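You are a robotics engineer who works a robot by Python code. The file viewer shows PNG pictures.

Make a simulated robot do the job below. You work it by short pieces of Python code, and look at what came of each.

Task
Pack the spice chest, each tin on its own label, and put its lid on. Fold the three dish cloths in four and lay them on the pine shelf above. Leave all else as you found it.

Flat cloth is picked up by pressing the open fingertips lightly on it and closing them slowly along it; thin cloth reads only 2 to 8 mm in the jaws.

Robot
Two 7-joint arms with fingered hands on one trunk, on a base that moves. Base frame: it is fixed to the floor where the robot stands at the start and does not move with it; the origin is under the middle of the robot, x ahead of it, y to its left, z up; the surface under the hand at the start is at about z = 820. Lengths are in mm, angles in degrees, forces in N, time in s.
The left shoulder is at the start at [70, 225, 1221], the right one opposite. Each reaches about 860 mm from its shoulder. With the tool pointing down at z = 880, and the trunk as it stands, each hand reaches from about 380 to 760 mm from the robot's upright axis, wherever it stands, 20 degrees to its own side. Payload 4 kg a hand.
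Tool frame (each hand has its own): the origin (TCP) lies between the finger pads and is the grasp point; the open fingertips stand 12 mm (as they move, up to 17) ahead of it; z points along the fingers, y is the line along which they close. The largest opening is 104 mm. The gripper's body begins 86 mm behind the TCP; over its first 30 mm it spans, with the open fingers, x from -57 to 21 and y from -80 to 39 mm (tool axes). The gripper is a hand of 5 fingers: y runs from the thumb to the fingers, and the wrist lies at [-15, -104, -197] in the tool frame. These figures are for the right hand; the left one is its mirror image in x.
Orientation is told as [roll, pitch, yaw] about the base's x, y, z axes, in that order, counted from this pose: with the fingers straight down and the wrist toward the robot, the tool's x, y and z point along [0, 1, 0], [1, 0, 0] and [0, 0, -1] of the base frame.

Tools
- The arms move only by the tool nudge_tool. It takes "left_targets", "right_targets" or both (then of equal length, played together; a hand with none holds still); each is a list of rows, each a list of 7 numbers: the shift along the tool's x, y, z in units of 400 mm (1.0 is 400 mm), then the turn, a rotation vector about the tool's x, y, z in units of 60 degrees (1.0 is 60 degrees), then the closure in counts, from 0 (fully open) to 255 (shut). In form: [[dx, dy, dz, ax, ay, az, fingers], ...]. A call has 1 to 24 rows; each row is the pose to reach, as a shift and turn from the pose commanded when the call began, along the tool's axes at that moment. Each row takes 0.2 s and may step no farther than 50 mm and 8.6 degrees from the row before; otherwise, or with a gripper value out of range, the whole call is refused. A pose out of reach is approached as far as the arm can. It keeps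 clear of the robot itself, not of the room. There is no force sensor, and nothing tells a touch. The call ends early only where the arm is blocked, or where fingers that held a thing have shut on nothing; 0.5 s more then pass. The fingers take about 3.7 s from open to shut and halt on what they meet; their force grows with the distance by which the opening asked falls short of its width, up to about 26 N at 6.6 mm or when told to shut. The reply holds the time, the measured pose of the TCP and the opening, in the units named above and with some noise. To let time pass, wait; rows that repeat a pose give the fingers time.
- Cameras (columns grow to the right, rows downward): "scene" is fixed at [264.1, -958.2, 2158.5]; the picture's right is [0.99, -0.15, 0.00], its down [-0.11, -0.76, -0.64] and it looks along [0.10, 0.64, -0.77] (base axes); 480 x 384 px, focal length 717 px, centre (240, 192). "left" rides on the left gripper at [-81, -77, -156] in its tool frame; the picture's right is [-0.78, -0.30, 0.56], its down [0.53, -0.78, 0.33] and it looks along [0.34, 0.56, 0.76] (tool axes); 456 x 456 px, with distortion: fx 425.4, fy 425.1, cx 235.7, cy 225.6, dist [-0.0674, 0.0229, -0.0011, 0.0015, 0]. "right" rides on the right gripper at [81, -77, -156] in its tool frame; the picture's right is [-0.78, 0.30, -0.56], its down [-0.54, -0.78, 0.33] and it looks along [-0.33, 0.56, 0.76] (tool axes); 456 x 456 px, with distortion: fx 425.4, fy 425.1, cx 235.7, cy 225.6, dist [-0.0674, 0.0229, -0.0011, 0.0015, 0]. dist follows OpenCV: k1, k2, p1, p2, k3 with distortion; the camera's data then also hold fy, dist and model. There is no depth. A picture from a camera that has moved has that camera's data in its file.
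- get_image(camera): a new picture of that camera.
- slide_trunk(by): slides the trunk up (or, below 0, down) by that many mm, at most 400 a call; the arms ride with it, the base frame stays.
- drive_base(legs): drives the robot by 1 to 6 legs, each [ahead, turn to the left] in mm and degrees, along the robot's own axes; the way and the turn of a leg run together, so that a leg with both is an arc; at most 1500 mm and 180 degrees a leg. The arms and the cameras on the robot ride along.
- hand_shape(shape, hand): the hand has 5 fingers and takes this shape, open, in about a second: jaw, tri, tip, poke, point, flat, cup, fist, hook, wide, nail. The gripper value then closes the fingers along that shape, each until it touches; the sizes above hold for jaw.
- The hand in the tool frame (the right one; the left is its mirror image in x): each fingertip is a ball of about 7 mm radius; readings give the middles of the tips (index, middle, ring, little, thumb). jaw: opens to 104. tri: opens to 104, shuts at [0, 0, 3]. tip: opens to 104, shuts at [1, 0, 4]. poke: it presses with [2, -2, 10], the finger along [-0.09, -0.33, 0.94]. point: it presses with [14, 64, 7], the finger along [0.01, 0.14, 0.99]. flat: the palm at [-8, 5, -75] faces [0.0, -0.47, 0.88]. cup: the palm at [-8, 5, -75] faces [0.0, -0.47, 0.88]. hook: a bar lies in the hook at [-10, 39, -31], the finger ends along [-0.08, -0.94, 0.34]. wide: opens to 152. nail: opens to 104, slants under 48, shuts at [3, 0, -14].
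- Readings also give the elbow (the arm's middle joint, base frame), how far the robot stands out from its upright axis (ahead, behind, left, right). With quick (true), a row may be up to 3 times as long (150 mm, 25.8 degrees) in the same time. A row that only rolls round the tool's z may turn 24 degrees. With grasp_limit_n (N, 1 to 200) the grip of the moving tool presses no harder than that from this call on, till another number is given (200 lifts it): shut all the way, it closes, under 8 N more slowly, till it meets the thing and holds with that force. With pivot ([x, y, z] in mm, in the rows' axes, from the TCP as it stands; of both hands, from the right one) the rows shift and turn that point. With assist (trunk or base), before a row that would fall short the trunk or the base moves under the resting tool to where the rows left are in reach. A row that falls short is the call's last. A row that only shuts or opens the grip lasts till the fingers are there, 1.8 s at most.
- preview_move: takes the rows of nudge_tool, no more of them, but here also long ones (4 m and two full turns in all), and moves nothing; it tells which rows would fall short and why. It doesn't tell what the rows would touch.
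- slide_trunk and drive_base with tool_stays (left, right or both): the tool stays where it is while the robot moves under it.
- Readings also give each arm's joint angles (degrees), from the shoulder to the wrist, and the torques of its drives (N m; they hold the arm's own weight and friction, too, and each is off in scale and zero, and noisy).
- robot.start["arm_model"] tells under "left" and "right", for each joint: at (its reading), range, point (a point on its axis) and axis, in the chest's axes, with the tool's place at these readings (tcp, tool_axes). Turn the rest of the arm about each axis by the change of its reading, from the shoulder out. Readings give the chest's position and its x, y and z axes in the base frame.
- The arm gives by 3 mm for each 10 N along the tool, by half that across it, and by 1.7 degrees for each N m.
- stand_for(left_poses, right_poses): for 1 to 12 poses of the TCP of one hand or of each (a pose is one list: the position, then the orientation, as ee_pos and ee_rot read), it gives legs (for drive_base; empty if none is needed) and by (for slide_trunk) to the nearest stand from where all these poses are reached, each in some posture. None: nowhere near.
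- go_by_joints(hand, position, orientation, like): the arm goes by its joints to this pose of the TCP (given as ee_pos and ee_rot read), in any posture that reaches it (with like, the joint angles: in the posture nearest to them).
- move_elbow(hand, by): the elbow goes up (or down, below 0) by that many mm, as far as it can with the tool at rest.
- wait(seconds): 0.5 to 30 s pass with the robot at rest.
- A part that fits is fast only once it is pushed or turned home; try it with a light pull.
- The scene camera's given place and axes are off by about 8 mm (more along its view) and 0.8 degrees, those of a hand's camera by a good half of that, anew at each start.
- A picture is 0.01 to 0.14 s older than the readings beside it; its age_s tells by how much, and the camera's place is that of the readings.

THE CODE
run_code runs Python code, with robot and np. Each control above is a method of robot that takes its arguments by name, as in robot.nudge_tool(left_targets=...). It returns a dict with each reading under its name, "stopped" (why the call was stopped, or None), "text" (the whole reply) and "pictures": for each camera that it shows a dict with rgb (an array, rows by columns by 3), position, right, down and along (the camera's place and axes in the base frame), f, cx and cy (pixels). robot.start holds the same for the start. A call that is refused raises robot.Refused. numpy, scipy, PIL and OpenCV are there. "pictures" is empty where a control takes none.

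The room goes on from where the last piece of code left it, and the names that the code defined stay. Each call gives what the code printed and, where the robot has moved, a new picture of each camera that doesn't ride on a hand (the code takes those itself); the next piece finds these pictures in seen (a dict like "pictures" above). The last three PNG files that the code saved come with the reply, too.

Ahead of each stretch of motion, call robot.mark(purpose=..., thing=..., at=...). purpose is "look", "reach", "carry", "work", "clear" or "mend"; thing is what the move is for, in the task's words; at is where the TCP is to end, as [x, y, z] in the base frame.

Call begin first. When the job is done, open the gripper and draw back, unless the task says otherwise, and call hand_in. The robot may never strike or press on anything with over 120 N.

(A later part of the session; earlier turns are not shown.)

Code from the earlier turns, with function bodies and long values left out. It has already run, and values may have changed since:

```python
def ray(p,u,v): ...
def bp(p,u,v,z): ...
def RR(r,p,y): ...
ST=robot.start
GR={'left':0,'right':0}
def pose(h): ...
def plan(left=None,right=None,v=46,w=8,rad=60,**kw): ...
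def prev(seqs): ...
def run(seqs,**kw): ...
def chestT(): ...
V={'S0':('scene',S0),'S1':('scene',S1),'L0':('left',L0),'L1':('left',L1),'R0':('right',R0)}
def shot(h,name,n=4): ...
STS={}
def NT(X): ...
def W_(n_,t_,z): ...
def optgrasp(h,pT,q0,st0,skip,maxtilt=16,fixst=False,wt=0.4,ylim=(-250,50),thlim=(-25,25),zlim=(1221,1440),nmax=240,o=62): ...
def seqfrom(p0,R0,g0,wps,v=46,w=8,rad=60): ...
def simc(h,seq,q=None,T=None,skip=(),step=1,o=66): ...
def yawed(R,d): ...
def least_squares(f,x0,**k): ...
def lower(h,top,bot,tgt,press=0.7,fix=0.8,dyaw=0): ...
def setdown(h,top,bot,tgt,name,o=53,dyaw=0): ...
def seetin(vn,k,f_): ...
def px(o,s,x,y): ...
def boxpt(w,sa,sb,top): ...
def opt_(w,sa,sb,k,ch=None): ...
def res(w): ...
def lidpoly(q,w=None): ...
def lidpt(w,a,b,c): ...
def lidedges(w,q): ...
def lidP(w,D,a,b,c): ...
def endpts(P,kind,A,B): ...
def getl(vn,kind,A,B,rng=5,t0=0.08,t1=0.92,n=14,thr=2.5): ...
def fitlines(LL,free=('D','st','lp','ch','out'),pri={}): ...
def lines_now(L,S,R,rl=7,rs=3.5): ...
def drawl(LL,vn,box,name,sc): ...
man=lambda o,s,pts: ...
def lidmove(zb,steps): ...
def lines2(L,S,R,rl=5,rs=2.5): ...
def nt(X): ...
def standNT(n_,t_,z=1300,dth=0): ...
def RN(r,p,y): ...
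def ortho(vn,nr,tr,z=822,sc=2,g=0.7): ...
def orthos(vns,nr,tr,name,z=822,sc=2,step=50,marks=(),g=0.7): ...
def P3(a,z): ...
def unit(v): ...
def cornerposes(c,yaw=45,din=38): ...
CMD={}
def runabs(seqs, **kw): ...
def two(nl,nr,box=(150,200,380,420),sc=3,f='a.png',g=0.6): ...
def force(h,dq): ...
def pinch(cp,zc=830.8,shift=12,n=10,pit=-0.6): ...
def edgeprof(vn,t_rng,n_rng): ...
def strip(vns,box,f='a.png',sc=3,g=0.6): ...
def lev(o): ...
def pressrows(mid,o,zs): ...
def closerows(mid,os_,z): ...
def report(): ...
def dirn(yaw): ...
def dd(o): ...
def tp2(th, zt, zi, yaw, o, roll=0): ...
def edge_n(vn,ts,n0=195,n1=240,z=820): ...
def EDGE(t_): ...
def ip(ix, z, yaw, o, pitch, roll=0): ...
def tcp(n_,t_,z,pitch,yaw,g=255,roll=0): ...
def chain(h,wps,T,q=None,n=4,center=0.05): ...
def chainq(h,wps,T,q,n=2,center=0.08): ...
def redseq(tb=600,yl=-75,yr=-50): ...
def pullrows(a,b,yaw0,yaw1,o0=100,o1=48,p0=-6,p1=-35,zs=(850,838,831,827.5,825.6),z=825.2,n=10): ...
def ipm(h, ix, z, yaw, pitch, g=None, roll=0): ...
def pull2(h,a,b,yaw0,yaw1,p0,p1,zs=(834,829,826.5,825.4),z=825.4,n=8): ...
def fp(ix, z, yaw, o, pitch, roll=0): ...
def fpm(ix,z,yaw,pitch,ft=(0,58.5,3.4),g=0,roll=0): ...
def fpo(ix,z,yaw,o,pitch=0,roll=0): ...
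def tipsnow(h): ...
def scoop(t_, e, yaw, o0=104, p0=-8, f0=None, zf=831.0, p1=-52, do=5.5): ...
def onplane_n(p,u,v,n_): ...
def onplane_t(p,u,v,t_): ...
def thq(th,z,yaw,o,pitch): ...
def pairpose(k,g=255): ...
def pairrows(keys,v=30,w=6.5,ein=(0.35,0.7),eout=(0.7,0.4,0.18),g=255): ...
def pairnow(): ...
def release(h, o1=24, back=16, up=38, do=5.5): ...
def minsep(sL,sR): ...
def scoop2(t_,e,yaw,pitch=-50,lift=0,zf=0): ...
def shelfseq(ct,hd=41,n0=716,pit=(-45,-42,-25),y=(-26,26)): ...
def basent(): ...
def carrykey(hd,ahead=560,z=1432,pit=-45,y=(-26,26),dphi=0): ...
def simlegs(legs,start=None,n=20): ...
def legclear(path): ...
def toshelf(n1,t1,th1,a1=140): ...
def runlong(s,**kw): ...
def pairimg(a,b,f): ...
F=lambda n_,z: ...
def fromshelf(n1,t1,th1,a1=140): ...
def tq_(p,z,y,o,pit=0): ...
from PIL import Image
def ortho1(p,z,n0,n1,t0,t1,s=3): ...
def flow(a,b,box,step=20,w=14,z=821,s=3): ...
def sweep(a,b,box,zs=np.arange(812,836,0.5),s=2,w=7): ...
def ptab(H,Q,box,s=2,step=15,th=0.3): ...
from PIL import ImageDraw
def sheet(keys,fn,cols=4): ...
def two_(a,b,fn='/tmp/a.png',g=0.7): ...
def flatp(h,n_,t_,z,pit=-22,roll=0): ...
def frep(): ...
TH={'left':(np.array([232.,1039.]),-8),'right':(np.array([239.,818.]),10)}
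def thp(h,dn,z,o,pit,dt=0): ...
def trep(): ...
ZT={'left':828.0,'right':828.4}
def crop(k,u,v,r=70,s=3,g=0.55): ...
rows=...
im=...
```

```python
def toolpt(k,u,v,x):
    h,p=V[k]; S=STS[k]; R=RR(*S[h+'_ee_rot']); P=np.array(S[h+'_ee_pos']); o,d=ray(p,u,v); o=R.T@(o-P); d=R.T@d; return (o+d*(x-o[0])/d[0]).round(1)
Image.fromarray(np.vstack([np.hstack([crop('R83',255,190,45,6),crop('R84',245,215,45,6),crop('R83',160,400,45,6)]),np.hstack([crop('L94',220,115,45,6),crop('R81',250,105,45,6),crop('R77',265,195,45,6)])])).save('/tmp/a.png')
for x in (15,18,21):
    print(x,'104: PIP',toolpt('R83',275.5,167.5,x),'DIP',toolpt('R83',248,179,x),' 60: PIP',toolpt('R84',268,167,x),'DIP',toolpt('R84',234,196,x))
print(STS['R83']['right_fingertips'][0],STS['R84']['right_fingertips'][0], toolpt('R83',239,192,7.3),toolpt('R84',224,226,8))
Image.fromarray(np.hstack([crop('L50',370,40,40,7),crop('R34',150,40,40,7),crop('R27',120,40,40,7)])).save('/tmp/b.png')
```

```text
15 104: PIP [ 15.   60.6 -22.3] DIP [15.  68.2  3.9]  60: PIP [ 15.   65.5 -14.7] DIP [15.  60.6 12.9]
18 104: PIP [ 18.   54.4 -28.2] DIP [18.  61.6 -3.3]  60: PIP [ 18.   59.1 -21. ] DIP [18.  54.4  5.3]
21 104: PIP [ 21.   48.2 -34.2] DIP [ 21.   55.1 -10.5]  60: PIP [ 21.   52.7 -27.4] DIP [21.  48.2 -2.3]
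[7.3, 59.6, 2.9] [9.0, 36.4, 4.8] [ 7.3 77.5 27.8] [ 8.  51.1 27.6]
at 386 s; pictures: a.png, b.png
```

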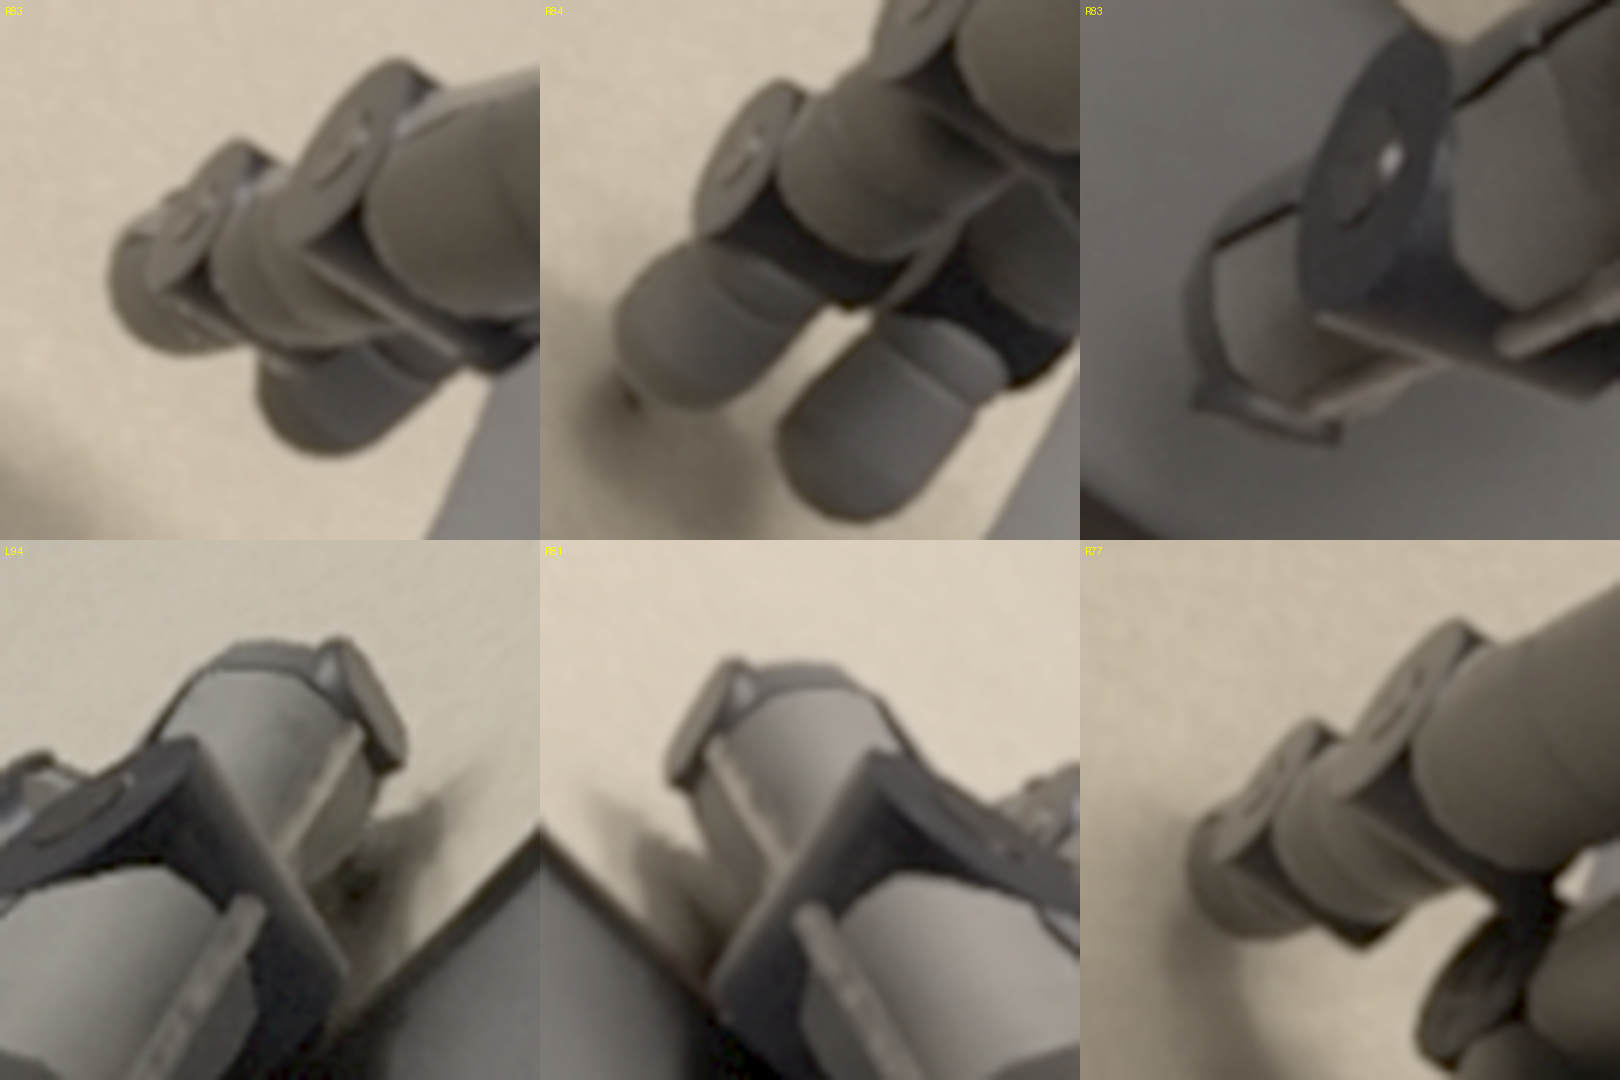

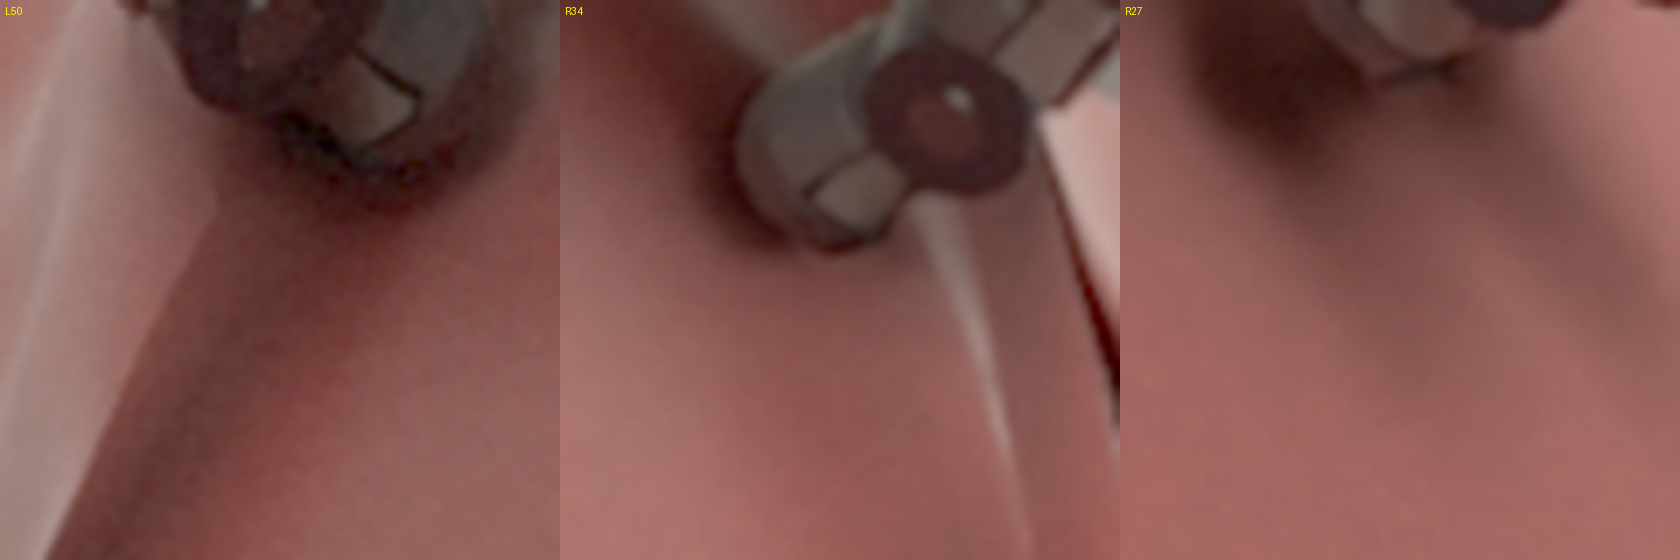

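```python
p=V['L98'][1]; print('cup foot',[NT(bp(p,u/2,v/2,820))[0].round() for u,v in [(250,245),(235,285),(180,295)]], 'rim',[NT(bp(p,u/2,v/2,z))[0].round() for u,v,z in [(105,110,920),(25,215,920)]])
print('FL',NT(bp(p,303/2,280/2,821)).round(1),NT(bp(V['L96'][1],318/2,277/2,821)).round(1),'FR',NT(bp(V['R85'][1],(1553-912)/2,267/2,821)).round(1),NT(bp(V['R83'][1],(1541-912)/2,266/2,821)).round(1))
RK={'left':(np.array([504.,1052.5]),-8),'right':(np.array([516.,812.]),8)}   # point between the two fingers, on the far edge
def rk(h,dn,z,o=104,pit=3.5,dt=0): return fpo(RK[h][0]+[dn,dt],z,RK[h][1],o,pit)
W={}
for h in RK:
    p_,R=pose(h); W[h]=[(p_+[0,0,22],R,GR[h],15),rk(h,-20,862),rk(h,22,845)]
s=plan(**W,v=40); print(len(s['left']),minsep(s['left'],s['right'])); print(prev(s))
for h in RK: chain(h,[('pre',W[h][-1]),('dn',rk(h,22,822)),('end',rk(h,-40,822))],chestT())
```

```text
cup foot [array([ 561., 1080.,  820.]), array([ 542., 1094.,  820.]), array([ 579., 1129.,  820.])] rim [array([ 484., 1052.,  920.]), array([ 471., 1093.,  920.])]
FL [[ 497.3 1058.5  821. ]] [[ 498.4 1057.6  821. ]] FR [[511.  812.2 821. ]] [[509.5 812.4 821. ]]
12 [25, 28, 32, 37, 41, 45, 49, 54, 58, 60, 60, 60]
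right hand would fall short: row 10, 11, 12 (row 10: the arm is stretched; short by 17.0 mm and 0.0 degrees; the last pose is in reach with the trunk moved by -150.0 mm; with assist the robot looks for a place from which the rows are in reach)
l pre      [ 468. 1061.  852.] q [44, 33, -57, 75, 26, -63, 57] marg 52 elb [ 196. 1335. 1103.] wr [ 379. 1088. 1055.]  0 0
l dn       [ 468. 1061.  829.] q [43, 32, -58, 71, 24, -59, 57] marg 54 elb [ 192. 1328. 1095.] wr [ 379. 1088. 1032.]  0 0
l end      [ 406. 1061.  829.] q [37, 36, -58, 86, 19, -66, 65] marg 48 elb [ 172. 1358. 1084.] wr [ 317. 1088. 1032.]  0 0
r pre      [480. 804. 852.] q [65, -7, -96, 17, 92, -35, -10] marg 15 elb [  52.  791. 1160.] wr [ 333.  786. 1030.] ERR 75 3
r dn       [480. 804. 829.] q [62, -7, -95, 17, 90, -33, -10] marg 15 elb [  44.  793. 1145.] wr [ 320.  790. 1002.] ERR 93 4
r end      [418. 804. 829.] q [64, -3, -88, 24, 78, -34, -4] marg 20 elb [  43.  768. 1155.] wr [ 329.  776. 1032.]  0 0
at 386 s; pictures: scene
```

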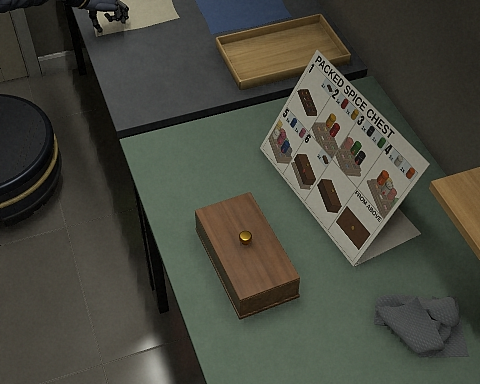

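```python
import time
RK={'left':(np.array([243.,1047.5]),-8),'right':(np.array([252.,808.5]),10)}
W={}
for h in RK:
    p_,R=pose(h); W[h]=[(p_+[0,0,10],R,GR[h],8),rk(h,20,852,92,-12),rk(h,-17,840,104,-22)]
s=plan(**W,v=36); print(len(s['left']),minsep(s['left'],s['right']))
for h in RK: print([NT(p+R@[0,-(104*(1-g/255)/2+7.5),2.5])[0][[0,2]].round().tolist() for p,R,g in s[h]])
```

```text
11 [27, 33, 41, 49, 57, 65, 72, 77, 79, 81, 81]
[[258.0, 839.0], [246.0, 838.0], [228.0, 837.0], [211.0, 835.0], [194.0, 834.0], [177.0, 832.0], [159.0, 827.0], [141.0, 816.0], [128.0, 806.0], [120.0, 799.0], [117.0, 797.0]]
[[265.0, 840.0], [253.0, 839.0], [236.0, 837.0], [219.0, 836.0], [203.0, 834.0], [186.0, 832.0], [169.0, 827.0], [151.0, 816.0], [137.0, 806.0], [130.0, 799.0], [126.0, 797.0]]
at 386 s; pictures: none, as the robot has not moved
```

```python
robot.mark(purpose='mend',thing='cream dish cloth',at=W['left'][-1][0].tolist())
t0=time.time(); s0=ST['time_s']; run(s); print('wall',round(time.time()-t0,1),'sim',round(ST['time_s']-s0,1))
for h in RK: CMD[h]=pose(h)
tq={h:np.array(ST[h+'_joint torques']) for h in RK}
ZR={'left':821.3,'right':822.5}
robot.mark(purpose='work',thing='cream dish cloth',at=rk('left',30,821,104,-22)[0].tolist())
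seq={'left':[(-17,11),(-17,5),(-16,1.5),(-12,0),(-7,0),(-2,0),(3,0),(8,0),(13,0),(18,0),(23,0),(28,0),(30,0)],
     'right':[(-19,11),(-21,5),(-22,1.5),(-22,0),(-22,0),(-22,0),(-22,0),(-22,0),(-22,0),(-22,0),(20,0),(30,0),(30,0)]}
t0=time.time(); s0=ST['time_s']
runabs({h:[rk(h,dn,ZR[h]+dz,104,-22) for dn,dz in seq[h]] for h in RK}); print('wall',round(time.time()-t0,1),'sim',round(ST['time_s']-s0,1)); trep()
a=shot('left','L99'); b=shot('right','R86'); two_('L99','R86')
```

```text
wall 2.0 sim 2.8
wall 2.3 sim 3.1
left o 96.3 [[269.4, 1038.3, 825.1], [272.3, 1056.3, 824.8], [162.3, 1063.2, 780.4]] [-1.5 -0.7  2.6] [0.1, -22.6, 2.5] [-4.  -0.8  5. ]
right o 96.6 [[279.8, 818.4, 827.3], [282.0, 801.0, 826.3], [172.8, 790.5, 782.7]] [-0.4  0.7  4.1] [-0.1, -22.8, 21.1] [-5.6 -1.5  6.6]
at 394 s; pictures: scene, a.png
```

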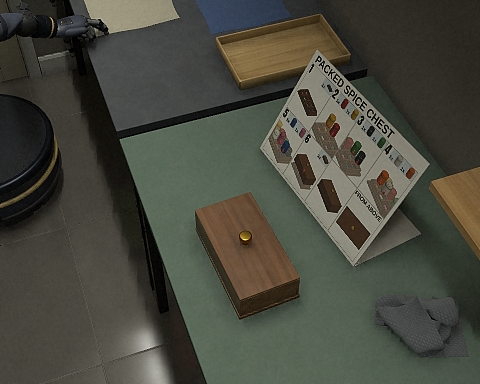

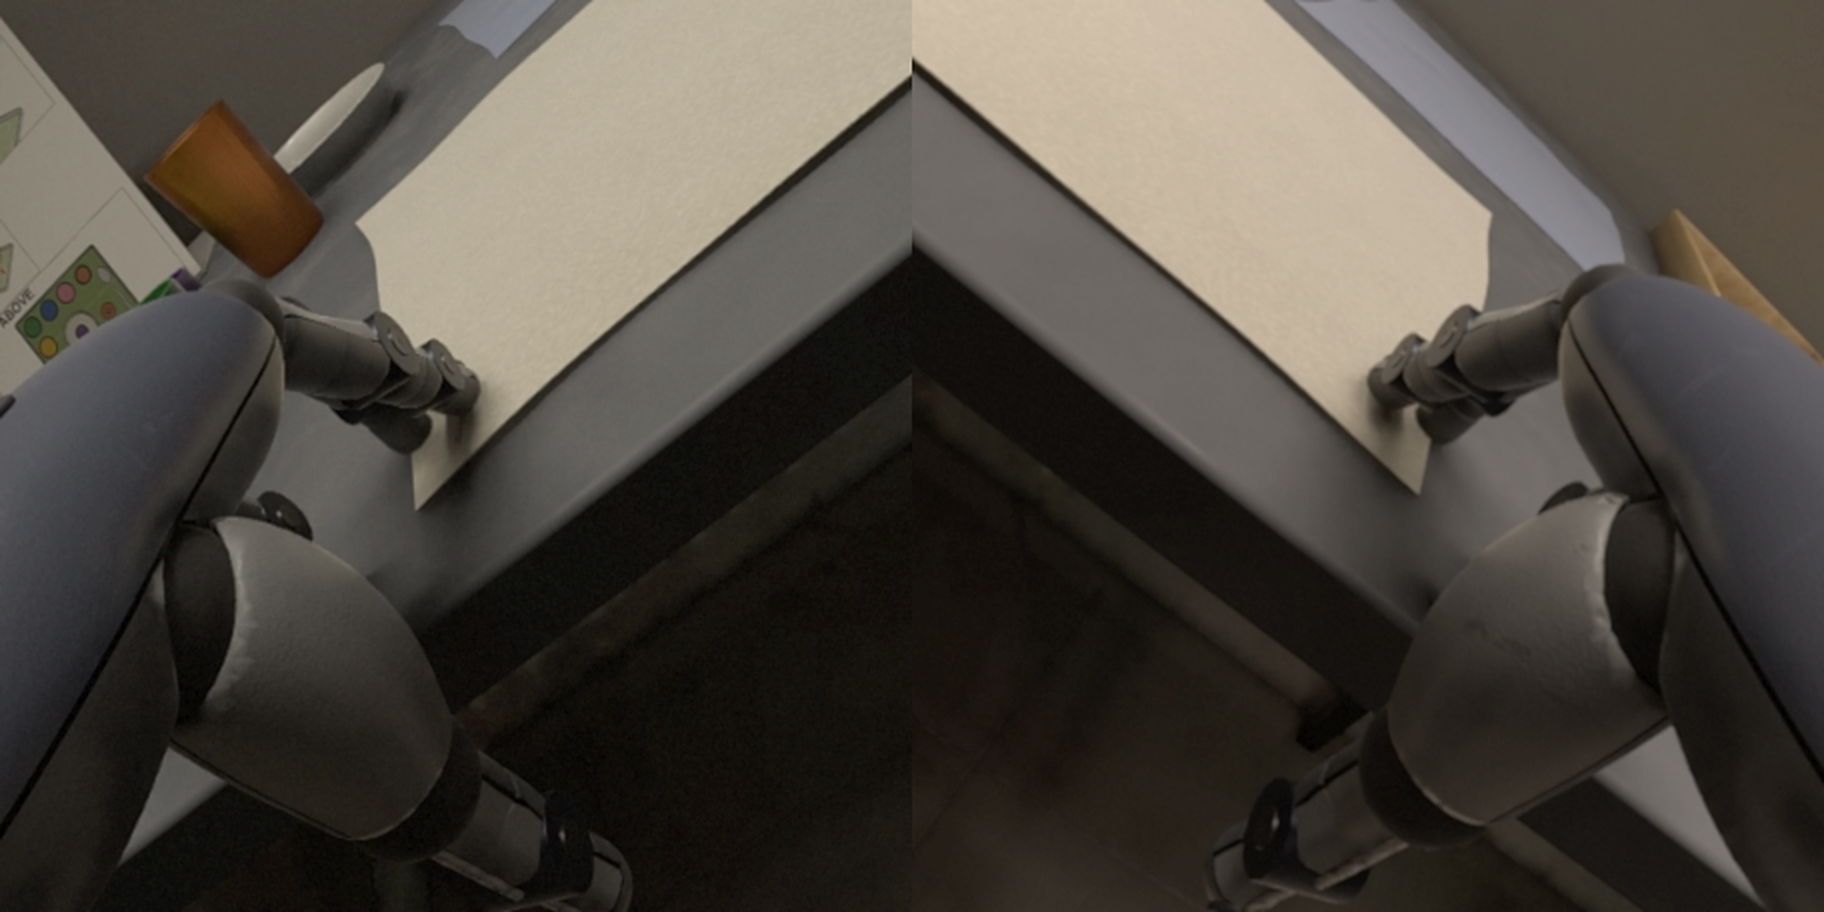

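```python
sheet(['L62','R46','L63','R47','L64','R48','L53','R37'],'/tmp/a.png')
im=np.vstack([np.hstack([ortho1(V[k][1],821,170,420,600,780,2) for k in ('L53','L54','L56','L62','L63')]),np.hstack([ortho1(V[k][1],821,170,420,430,610,2) for k in ('R37','R38','R40','R46','R47')])]); Image.fromarray((255*(im/255.)**0.6).astype(np.uint8)).save('/tmp/b.png')
Image.fromarray(np.vstack([np.hstack([crop('L99',225,215,45,6),crop('R86',245,215,45,6),crop('L99',400,90,45,6)]),np.hstack([crop('L63',225,215,45,6),crop('R47',245,215,45,6),crop('L36',350,130,45,6)])])).save('/tmp/c.png')
```

```text
at 394 s; pictures: a.png, b.png, c.png
```

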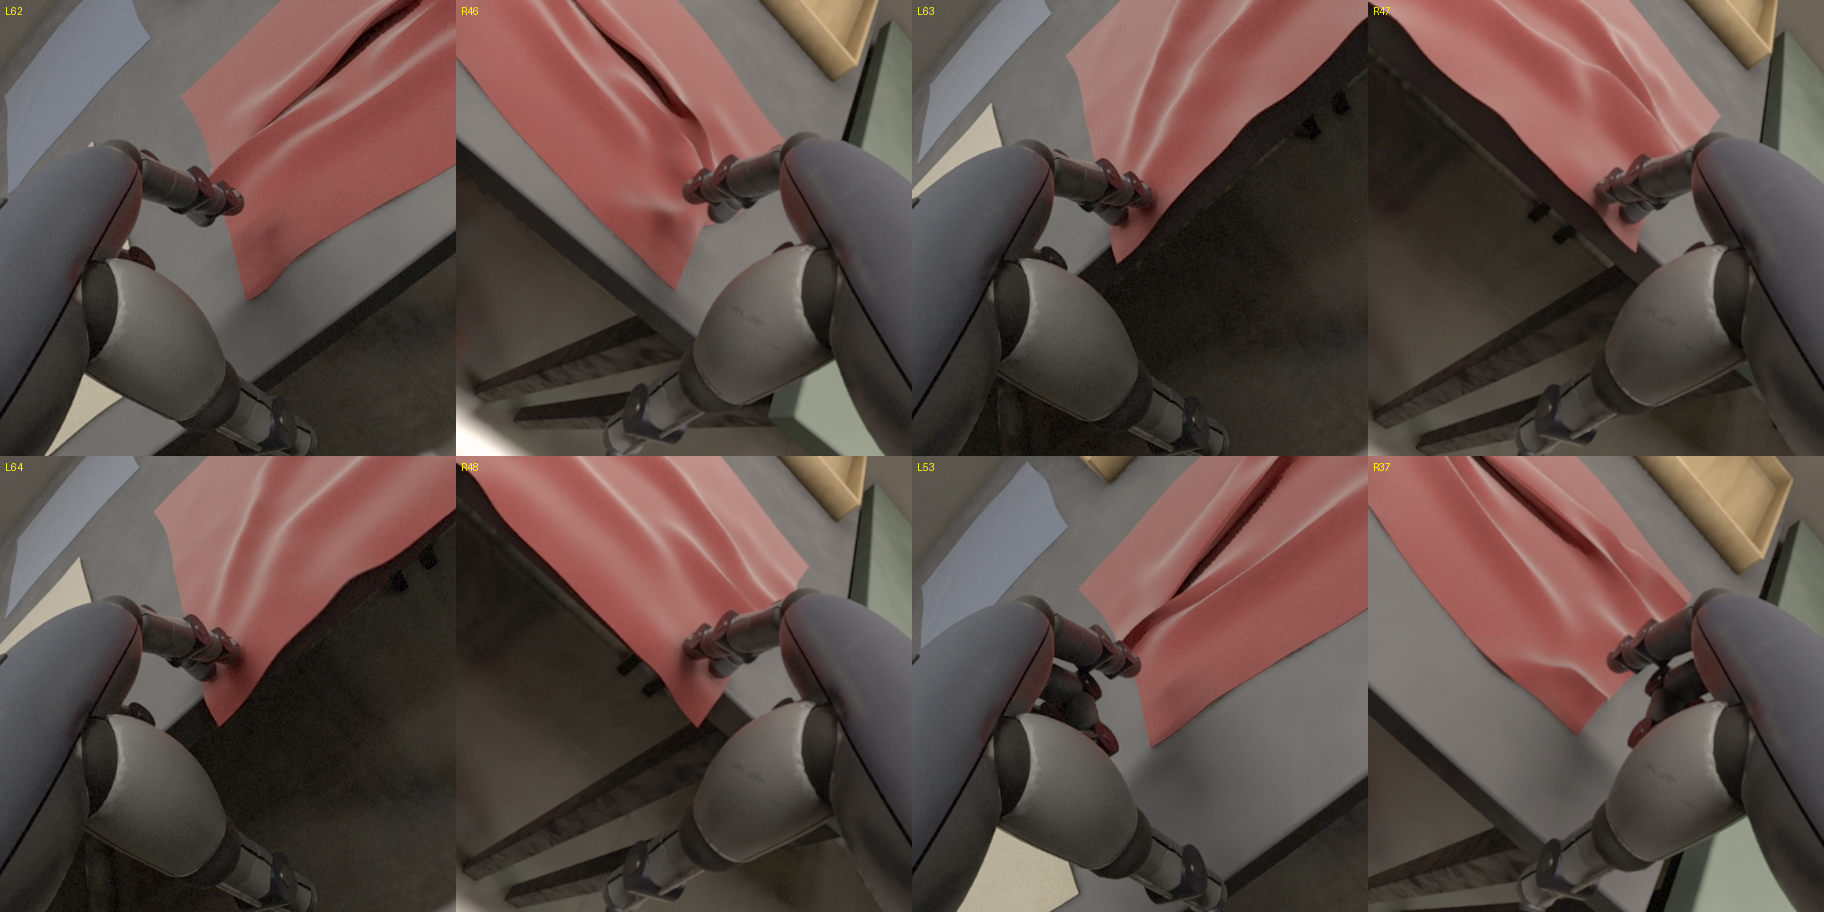

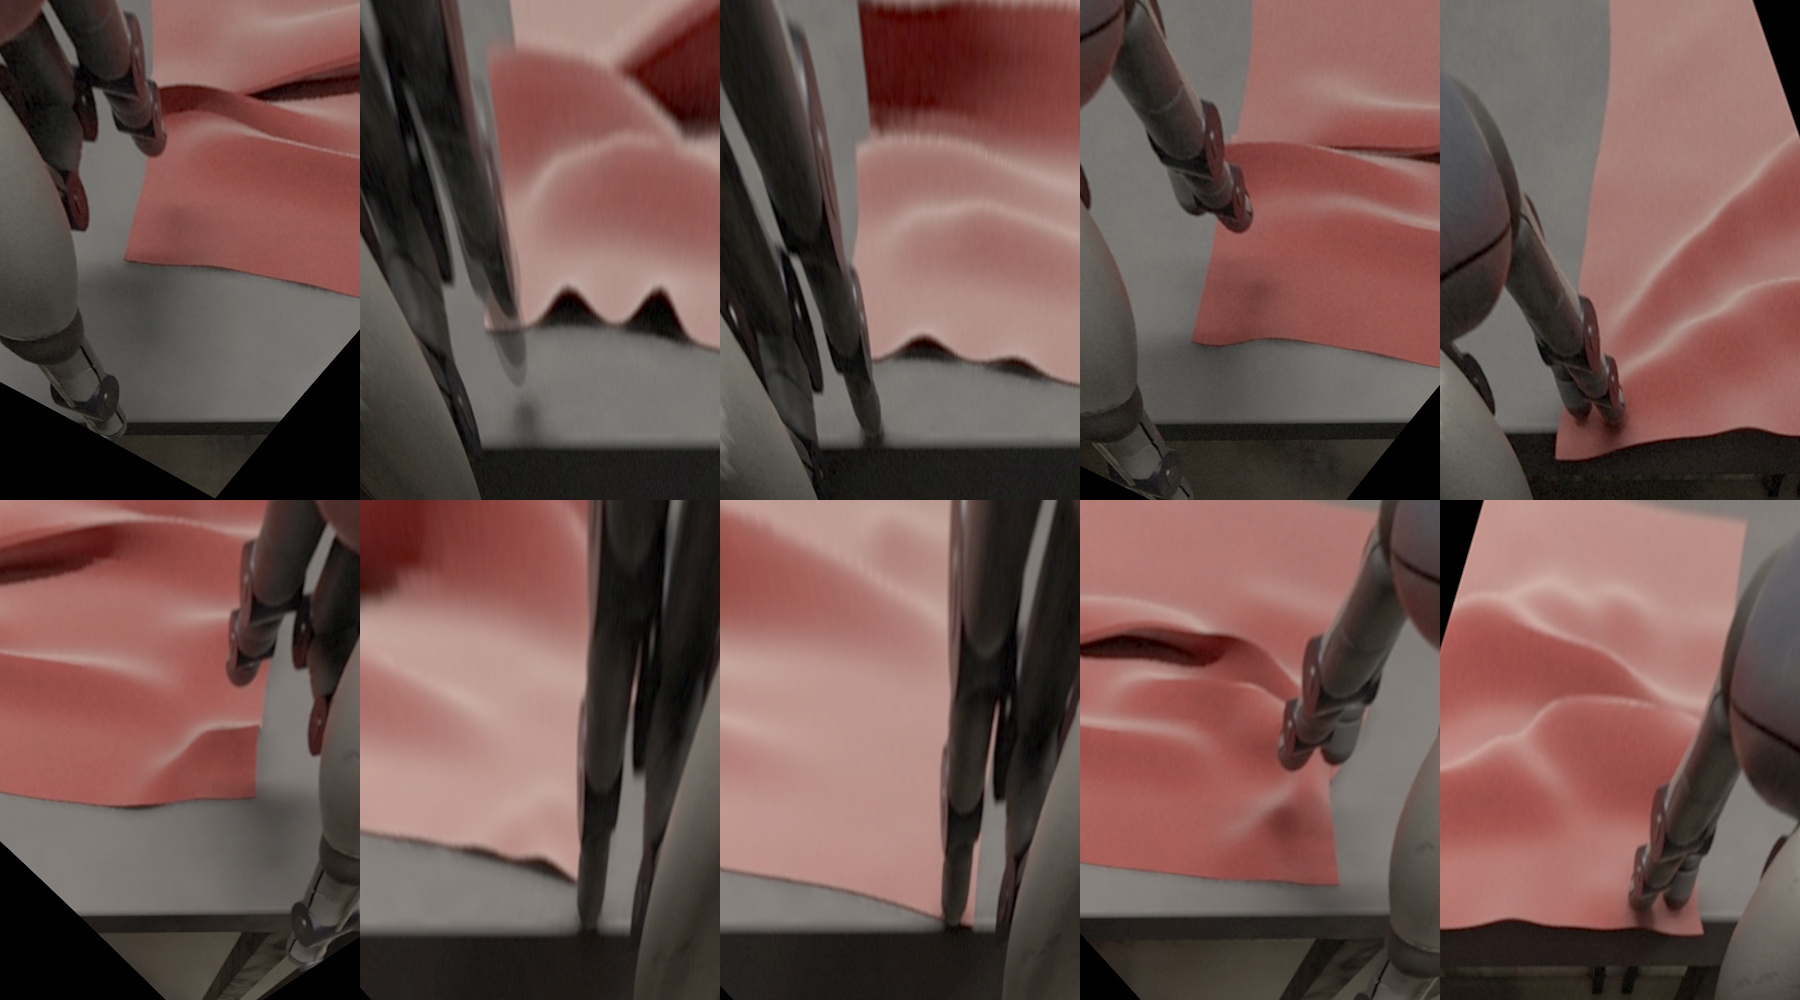

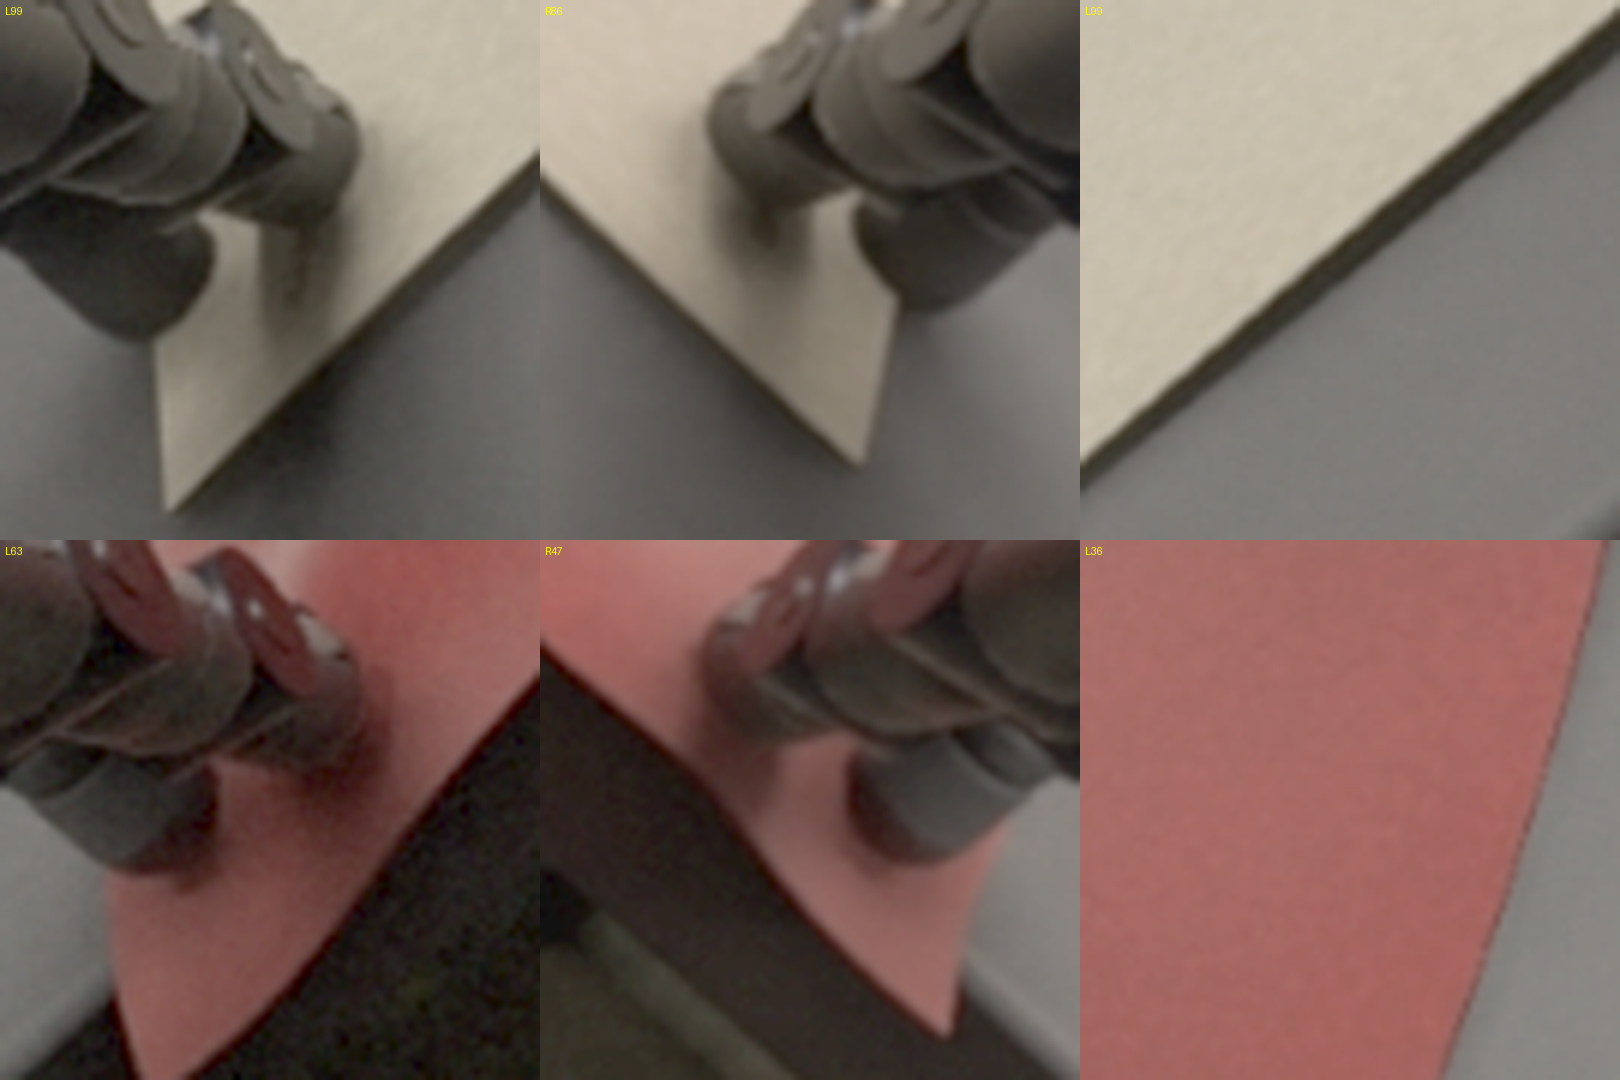

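```python
print([(k,STS[k]['time_s'] if k in STS else None) for k in V if k[0]=='S'])
p0=robot.start['pictures']; print(list(p0))
im=p0['scene']['rgb'].astype(float); Image.fromarray((255*(im/255)**0.7).astype(np.uint8)).resize((1440,1152),Image.LANCZOS).save('/tmp/a.png')
sheet(['L34','R21','L35','R22','L73','R60','L76','R63','L82','R69','L83','R70'],'/tmp/b.png')
print(robot.start['text'][:1500])
```

```text
[('S0', None), ('S1', None), ('S2', None), ('S4', None), ('S5', None), ('S6', None), ('S7', None), ('S8', None), ('S9', None), ('S10', None), ('S11', None), ('S12', None), ('S13', None), ('S14', None), ('S15', None), ('S16', None), ('S18', None), ('S19', 181.9), ('S20', 186.0), ('S21', 189.2), ('S22', 200.5), ('S23', 200.5), ('S24', 206.7), ('S25', 206.7), ('S26', 215.9), ('S27', 221.9), ('S28', 228.1), ('S29', 228.1), ('S30', 233.3), ('S31', 240.5), ('S32', 246.4), ('S33', 254.8), ('S34', 258.3), ('S35', 261.8), ('S36', 267.2), ('S37', 271.5), ('S38', 274.1), ('S39', 278.3), ('S40', 278.3), ('S41', 282.0), ('S42', 284.9), ('S43', 356.7), ('S44', 356.7), ('S45', 377.0)]
['scene', 'right', 'left']
time_s: 0.0
left_ee_pos: [422.3, 125.6, 964.7]
left_ee_rot: [-0.5, 0.0, 0.2]
left_opening: 103.6
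left_shape: jaw
left_fingertips: [[-5.7, 58.5, 3.1], [10.8, 58.8, 4.4], [27.7, 60.0, 0.0], [43.1, 56.4, -18.9], [0.4, -59.3, 1.5]]
left_joint angles: [12.7, -1.2, -19.5, 137.9, -9.5, -114.8, 13.8]
left_joint torques: [7.92, -1.99, 0.38, 4.58, -0.2, 0.77, 0.07]
left_elbow: [161.0, 212.0, 903.0]
right_ee_pos: [570.7, -262.3, 952.8]
right_ee_rot: [0.0, 0.0, 0.0]
right_opening: 103.6
right_shape: jaw
right_fingertips: [[5.8, 57.5, 2.5], [-11.1, 57.7, 4.5], [-27.6, 59.1, 0.2], [-43.7, 56.7, -19.1], [0.2, -59.6, 2.2]]
right_joint angles: [55.1, 55.6, -58.1, 108.7, -134.7, 72.4, -131.0]
right_joint torques: [14.15, 5.06, 8.06, 0.54, -0.64, -0.66, 0.11]
right_elbow: [240.0, -488.0, 1115.0]
trunk travel left (down, up): [-716.0, 224.0]
robot x, y, heading: [0.0, 0.8, 0.0]
stands out: [650.0, 270.0, 310.0, 570.0]
chest position: [0.2, -0.2, 1220.7]
chest axes: [[1.0, 0.0, -0.0002], [0.0, 1.0, 0.0001], [0.0002, -0.0001, 1.0]]
at 394 s; pictures: a.png, b.png
```

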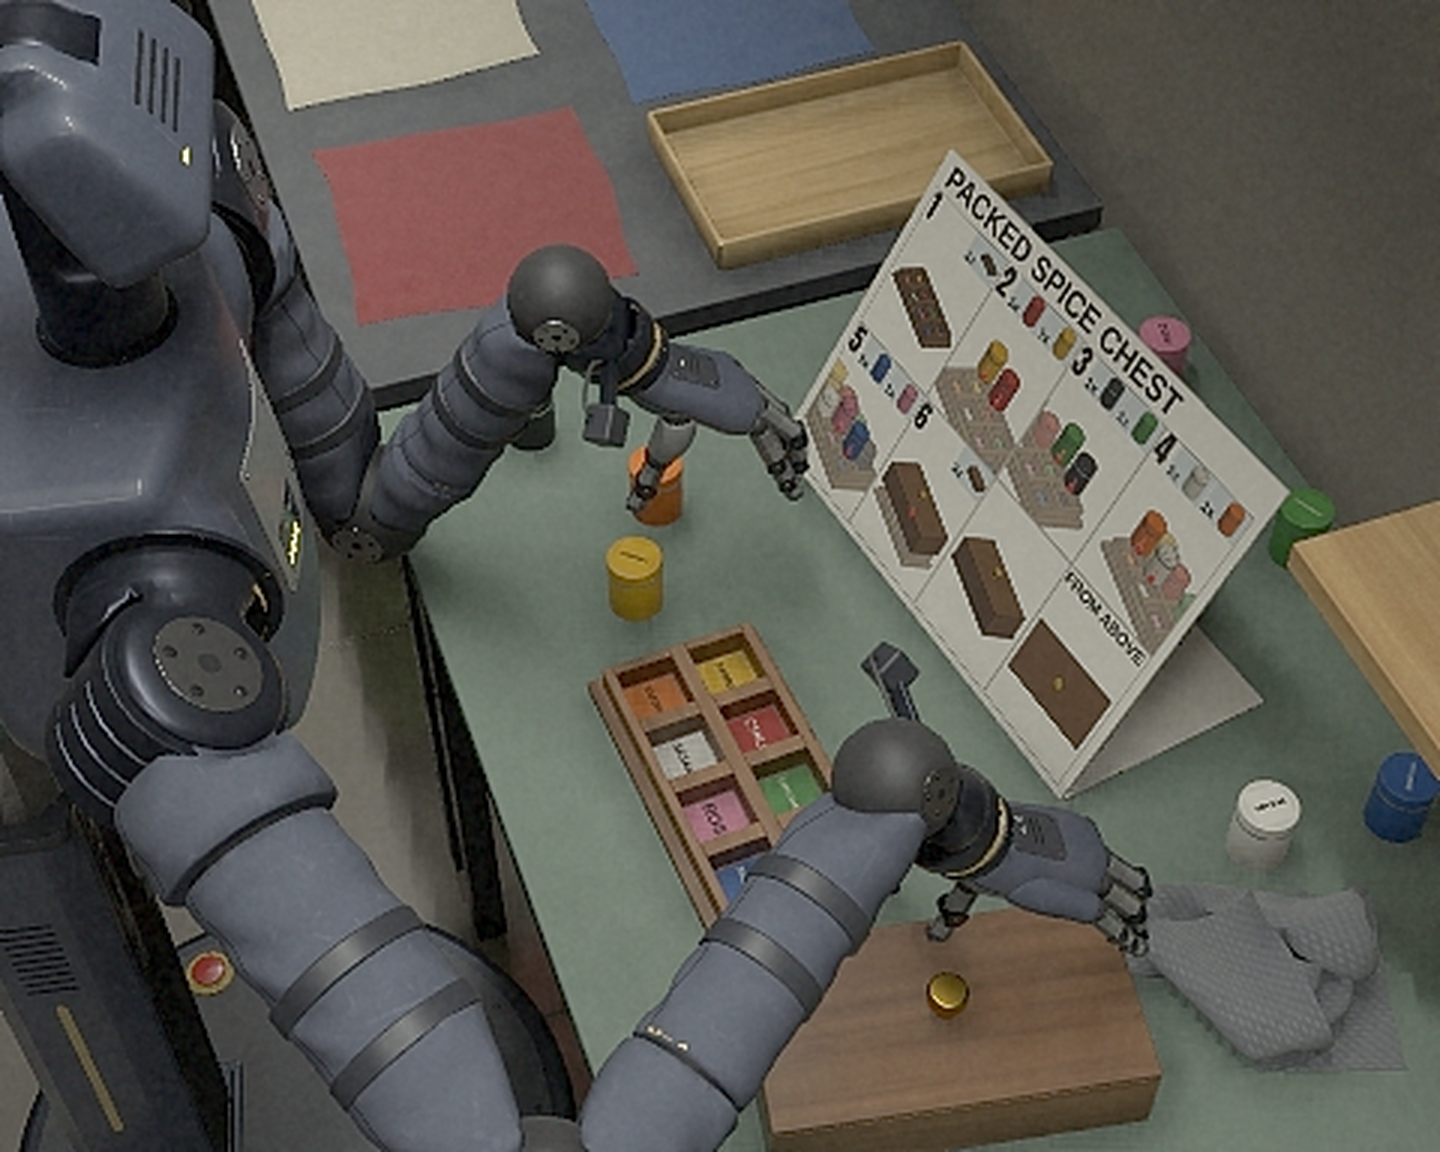

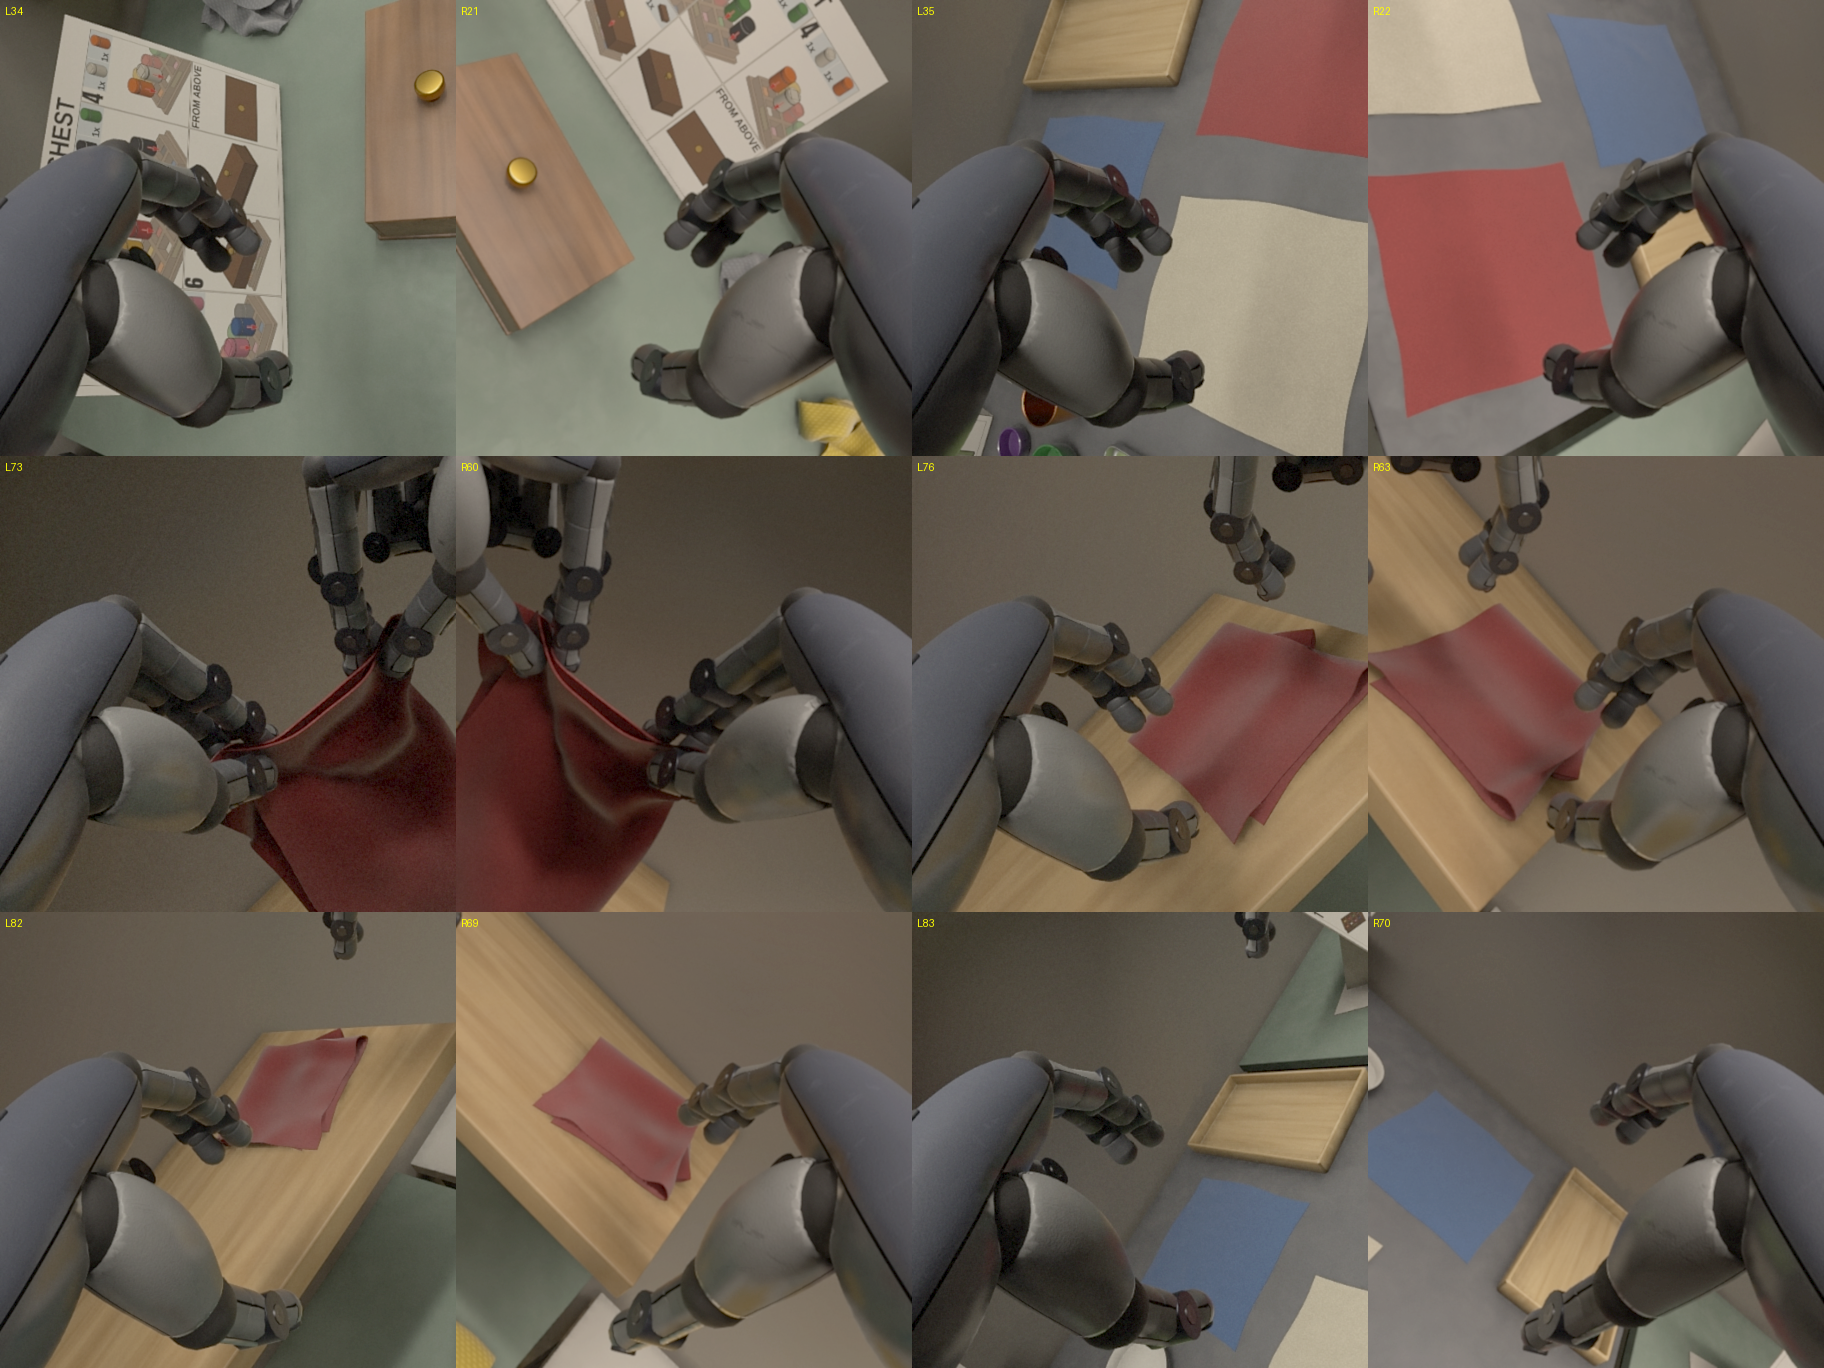

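```python
cand=[]
for k,(h,p) in V.items():
    if k[0]=='S': continue
    pts=np.array([W_(n_,t_,820) for n_ in np.arange(250,950,100) for t_ in np.arange(-1200,-400,100)])
    c=(pts-np.array(p['position']))@np.array(p['along']); d=pts-np.array(p['position']); ang=np.degrees(np.arccos(c/np.linalg.norm(d,axis=1)))
    m=(ang<28)&(np.linalg.norm(d,axis=1)<1300)
    if m.sum()>2: cand.append((k,int(m.sum())))
print(cand)
ks=[k for k,_ in sorted(cand,key=lambda x:-x[1])][:24]
sheet(ks[:12],'/tmp/a.png'); 
if len(ks)>12: sheet(ks[12:],'/tmp/b.png')
```

```text
[('R0', 12), ('R1', 17), ('R2', 5), ('R4', 5), ('R11', 12), ('L27', 27), ('L28', 27), ('L29', 27), ('R17', 12), ('L30', 27), ('R18', 7), ('L31', 27), ('R19', 6), ('L32', 27), ('R20', 4), ('L33', 27), ('R21', 4), ('L67', 9), ('R53', 14), ('R54', 6), ('R55', 4), ('R56', 4), ('R68', 3)]
at 394 s; pictures: a.png, b.png
```

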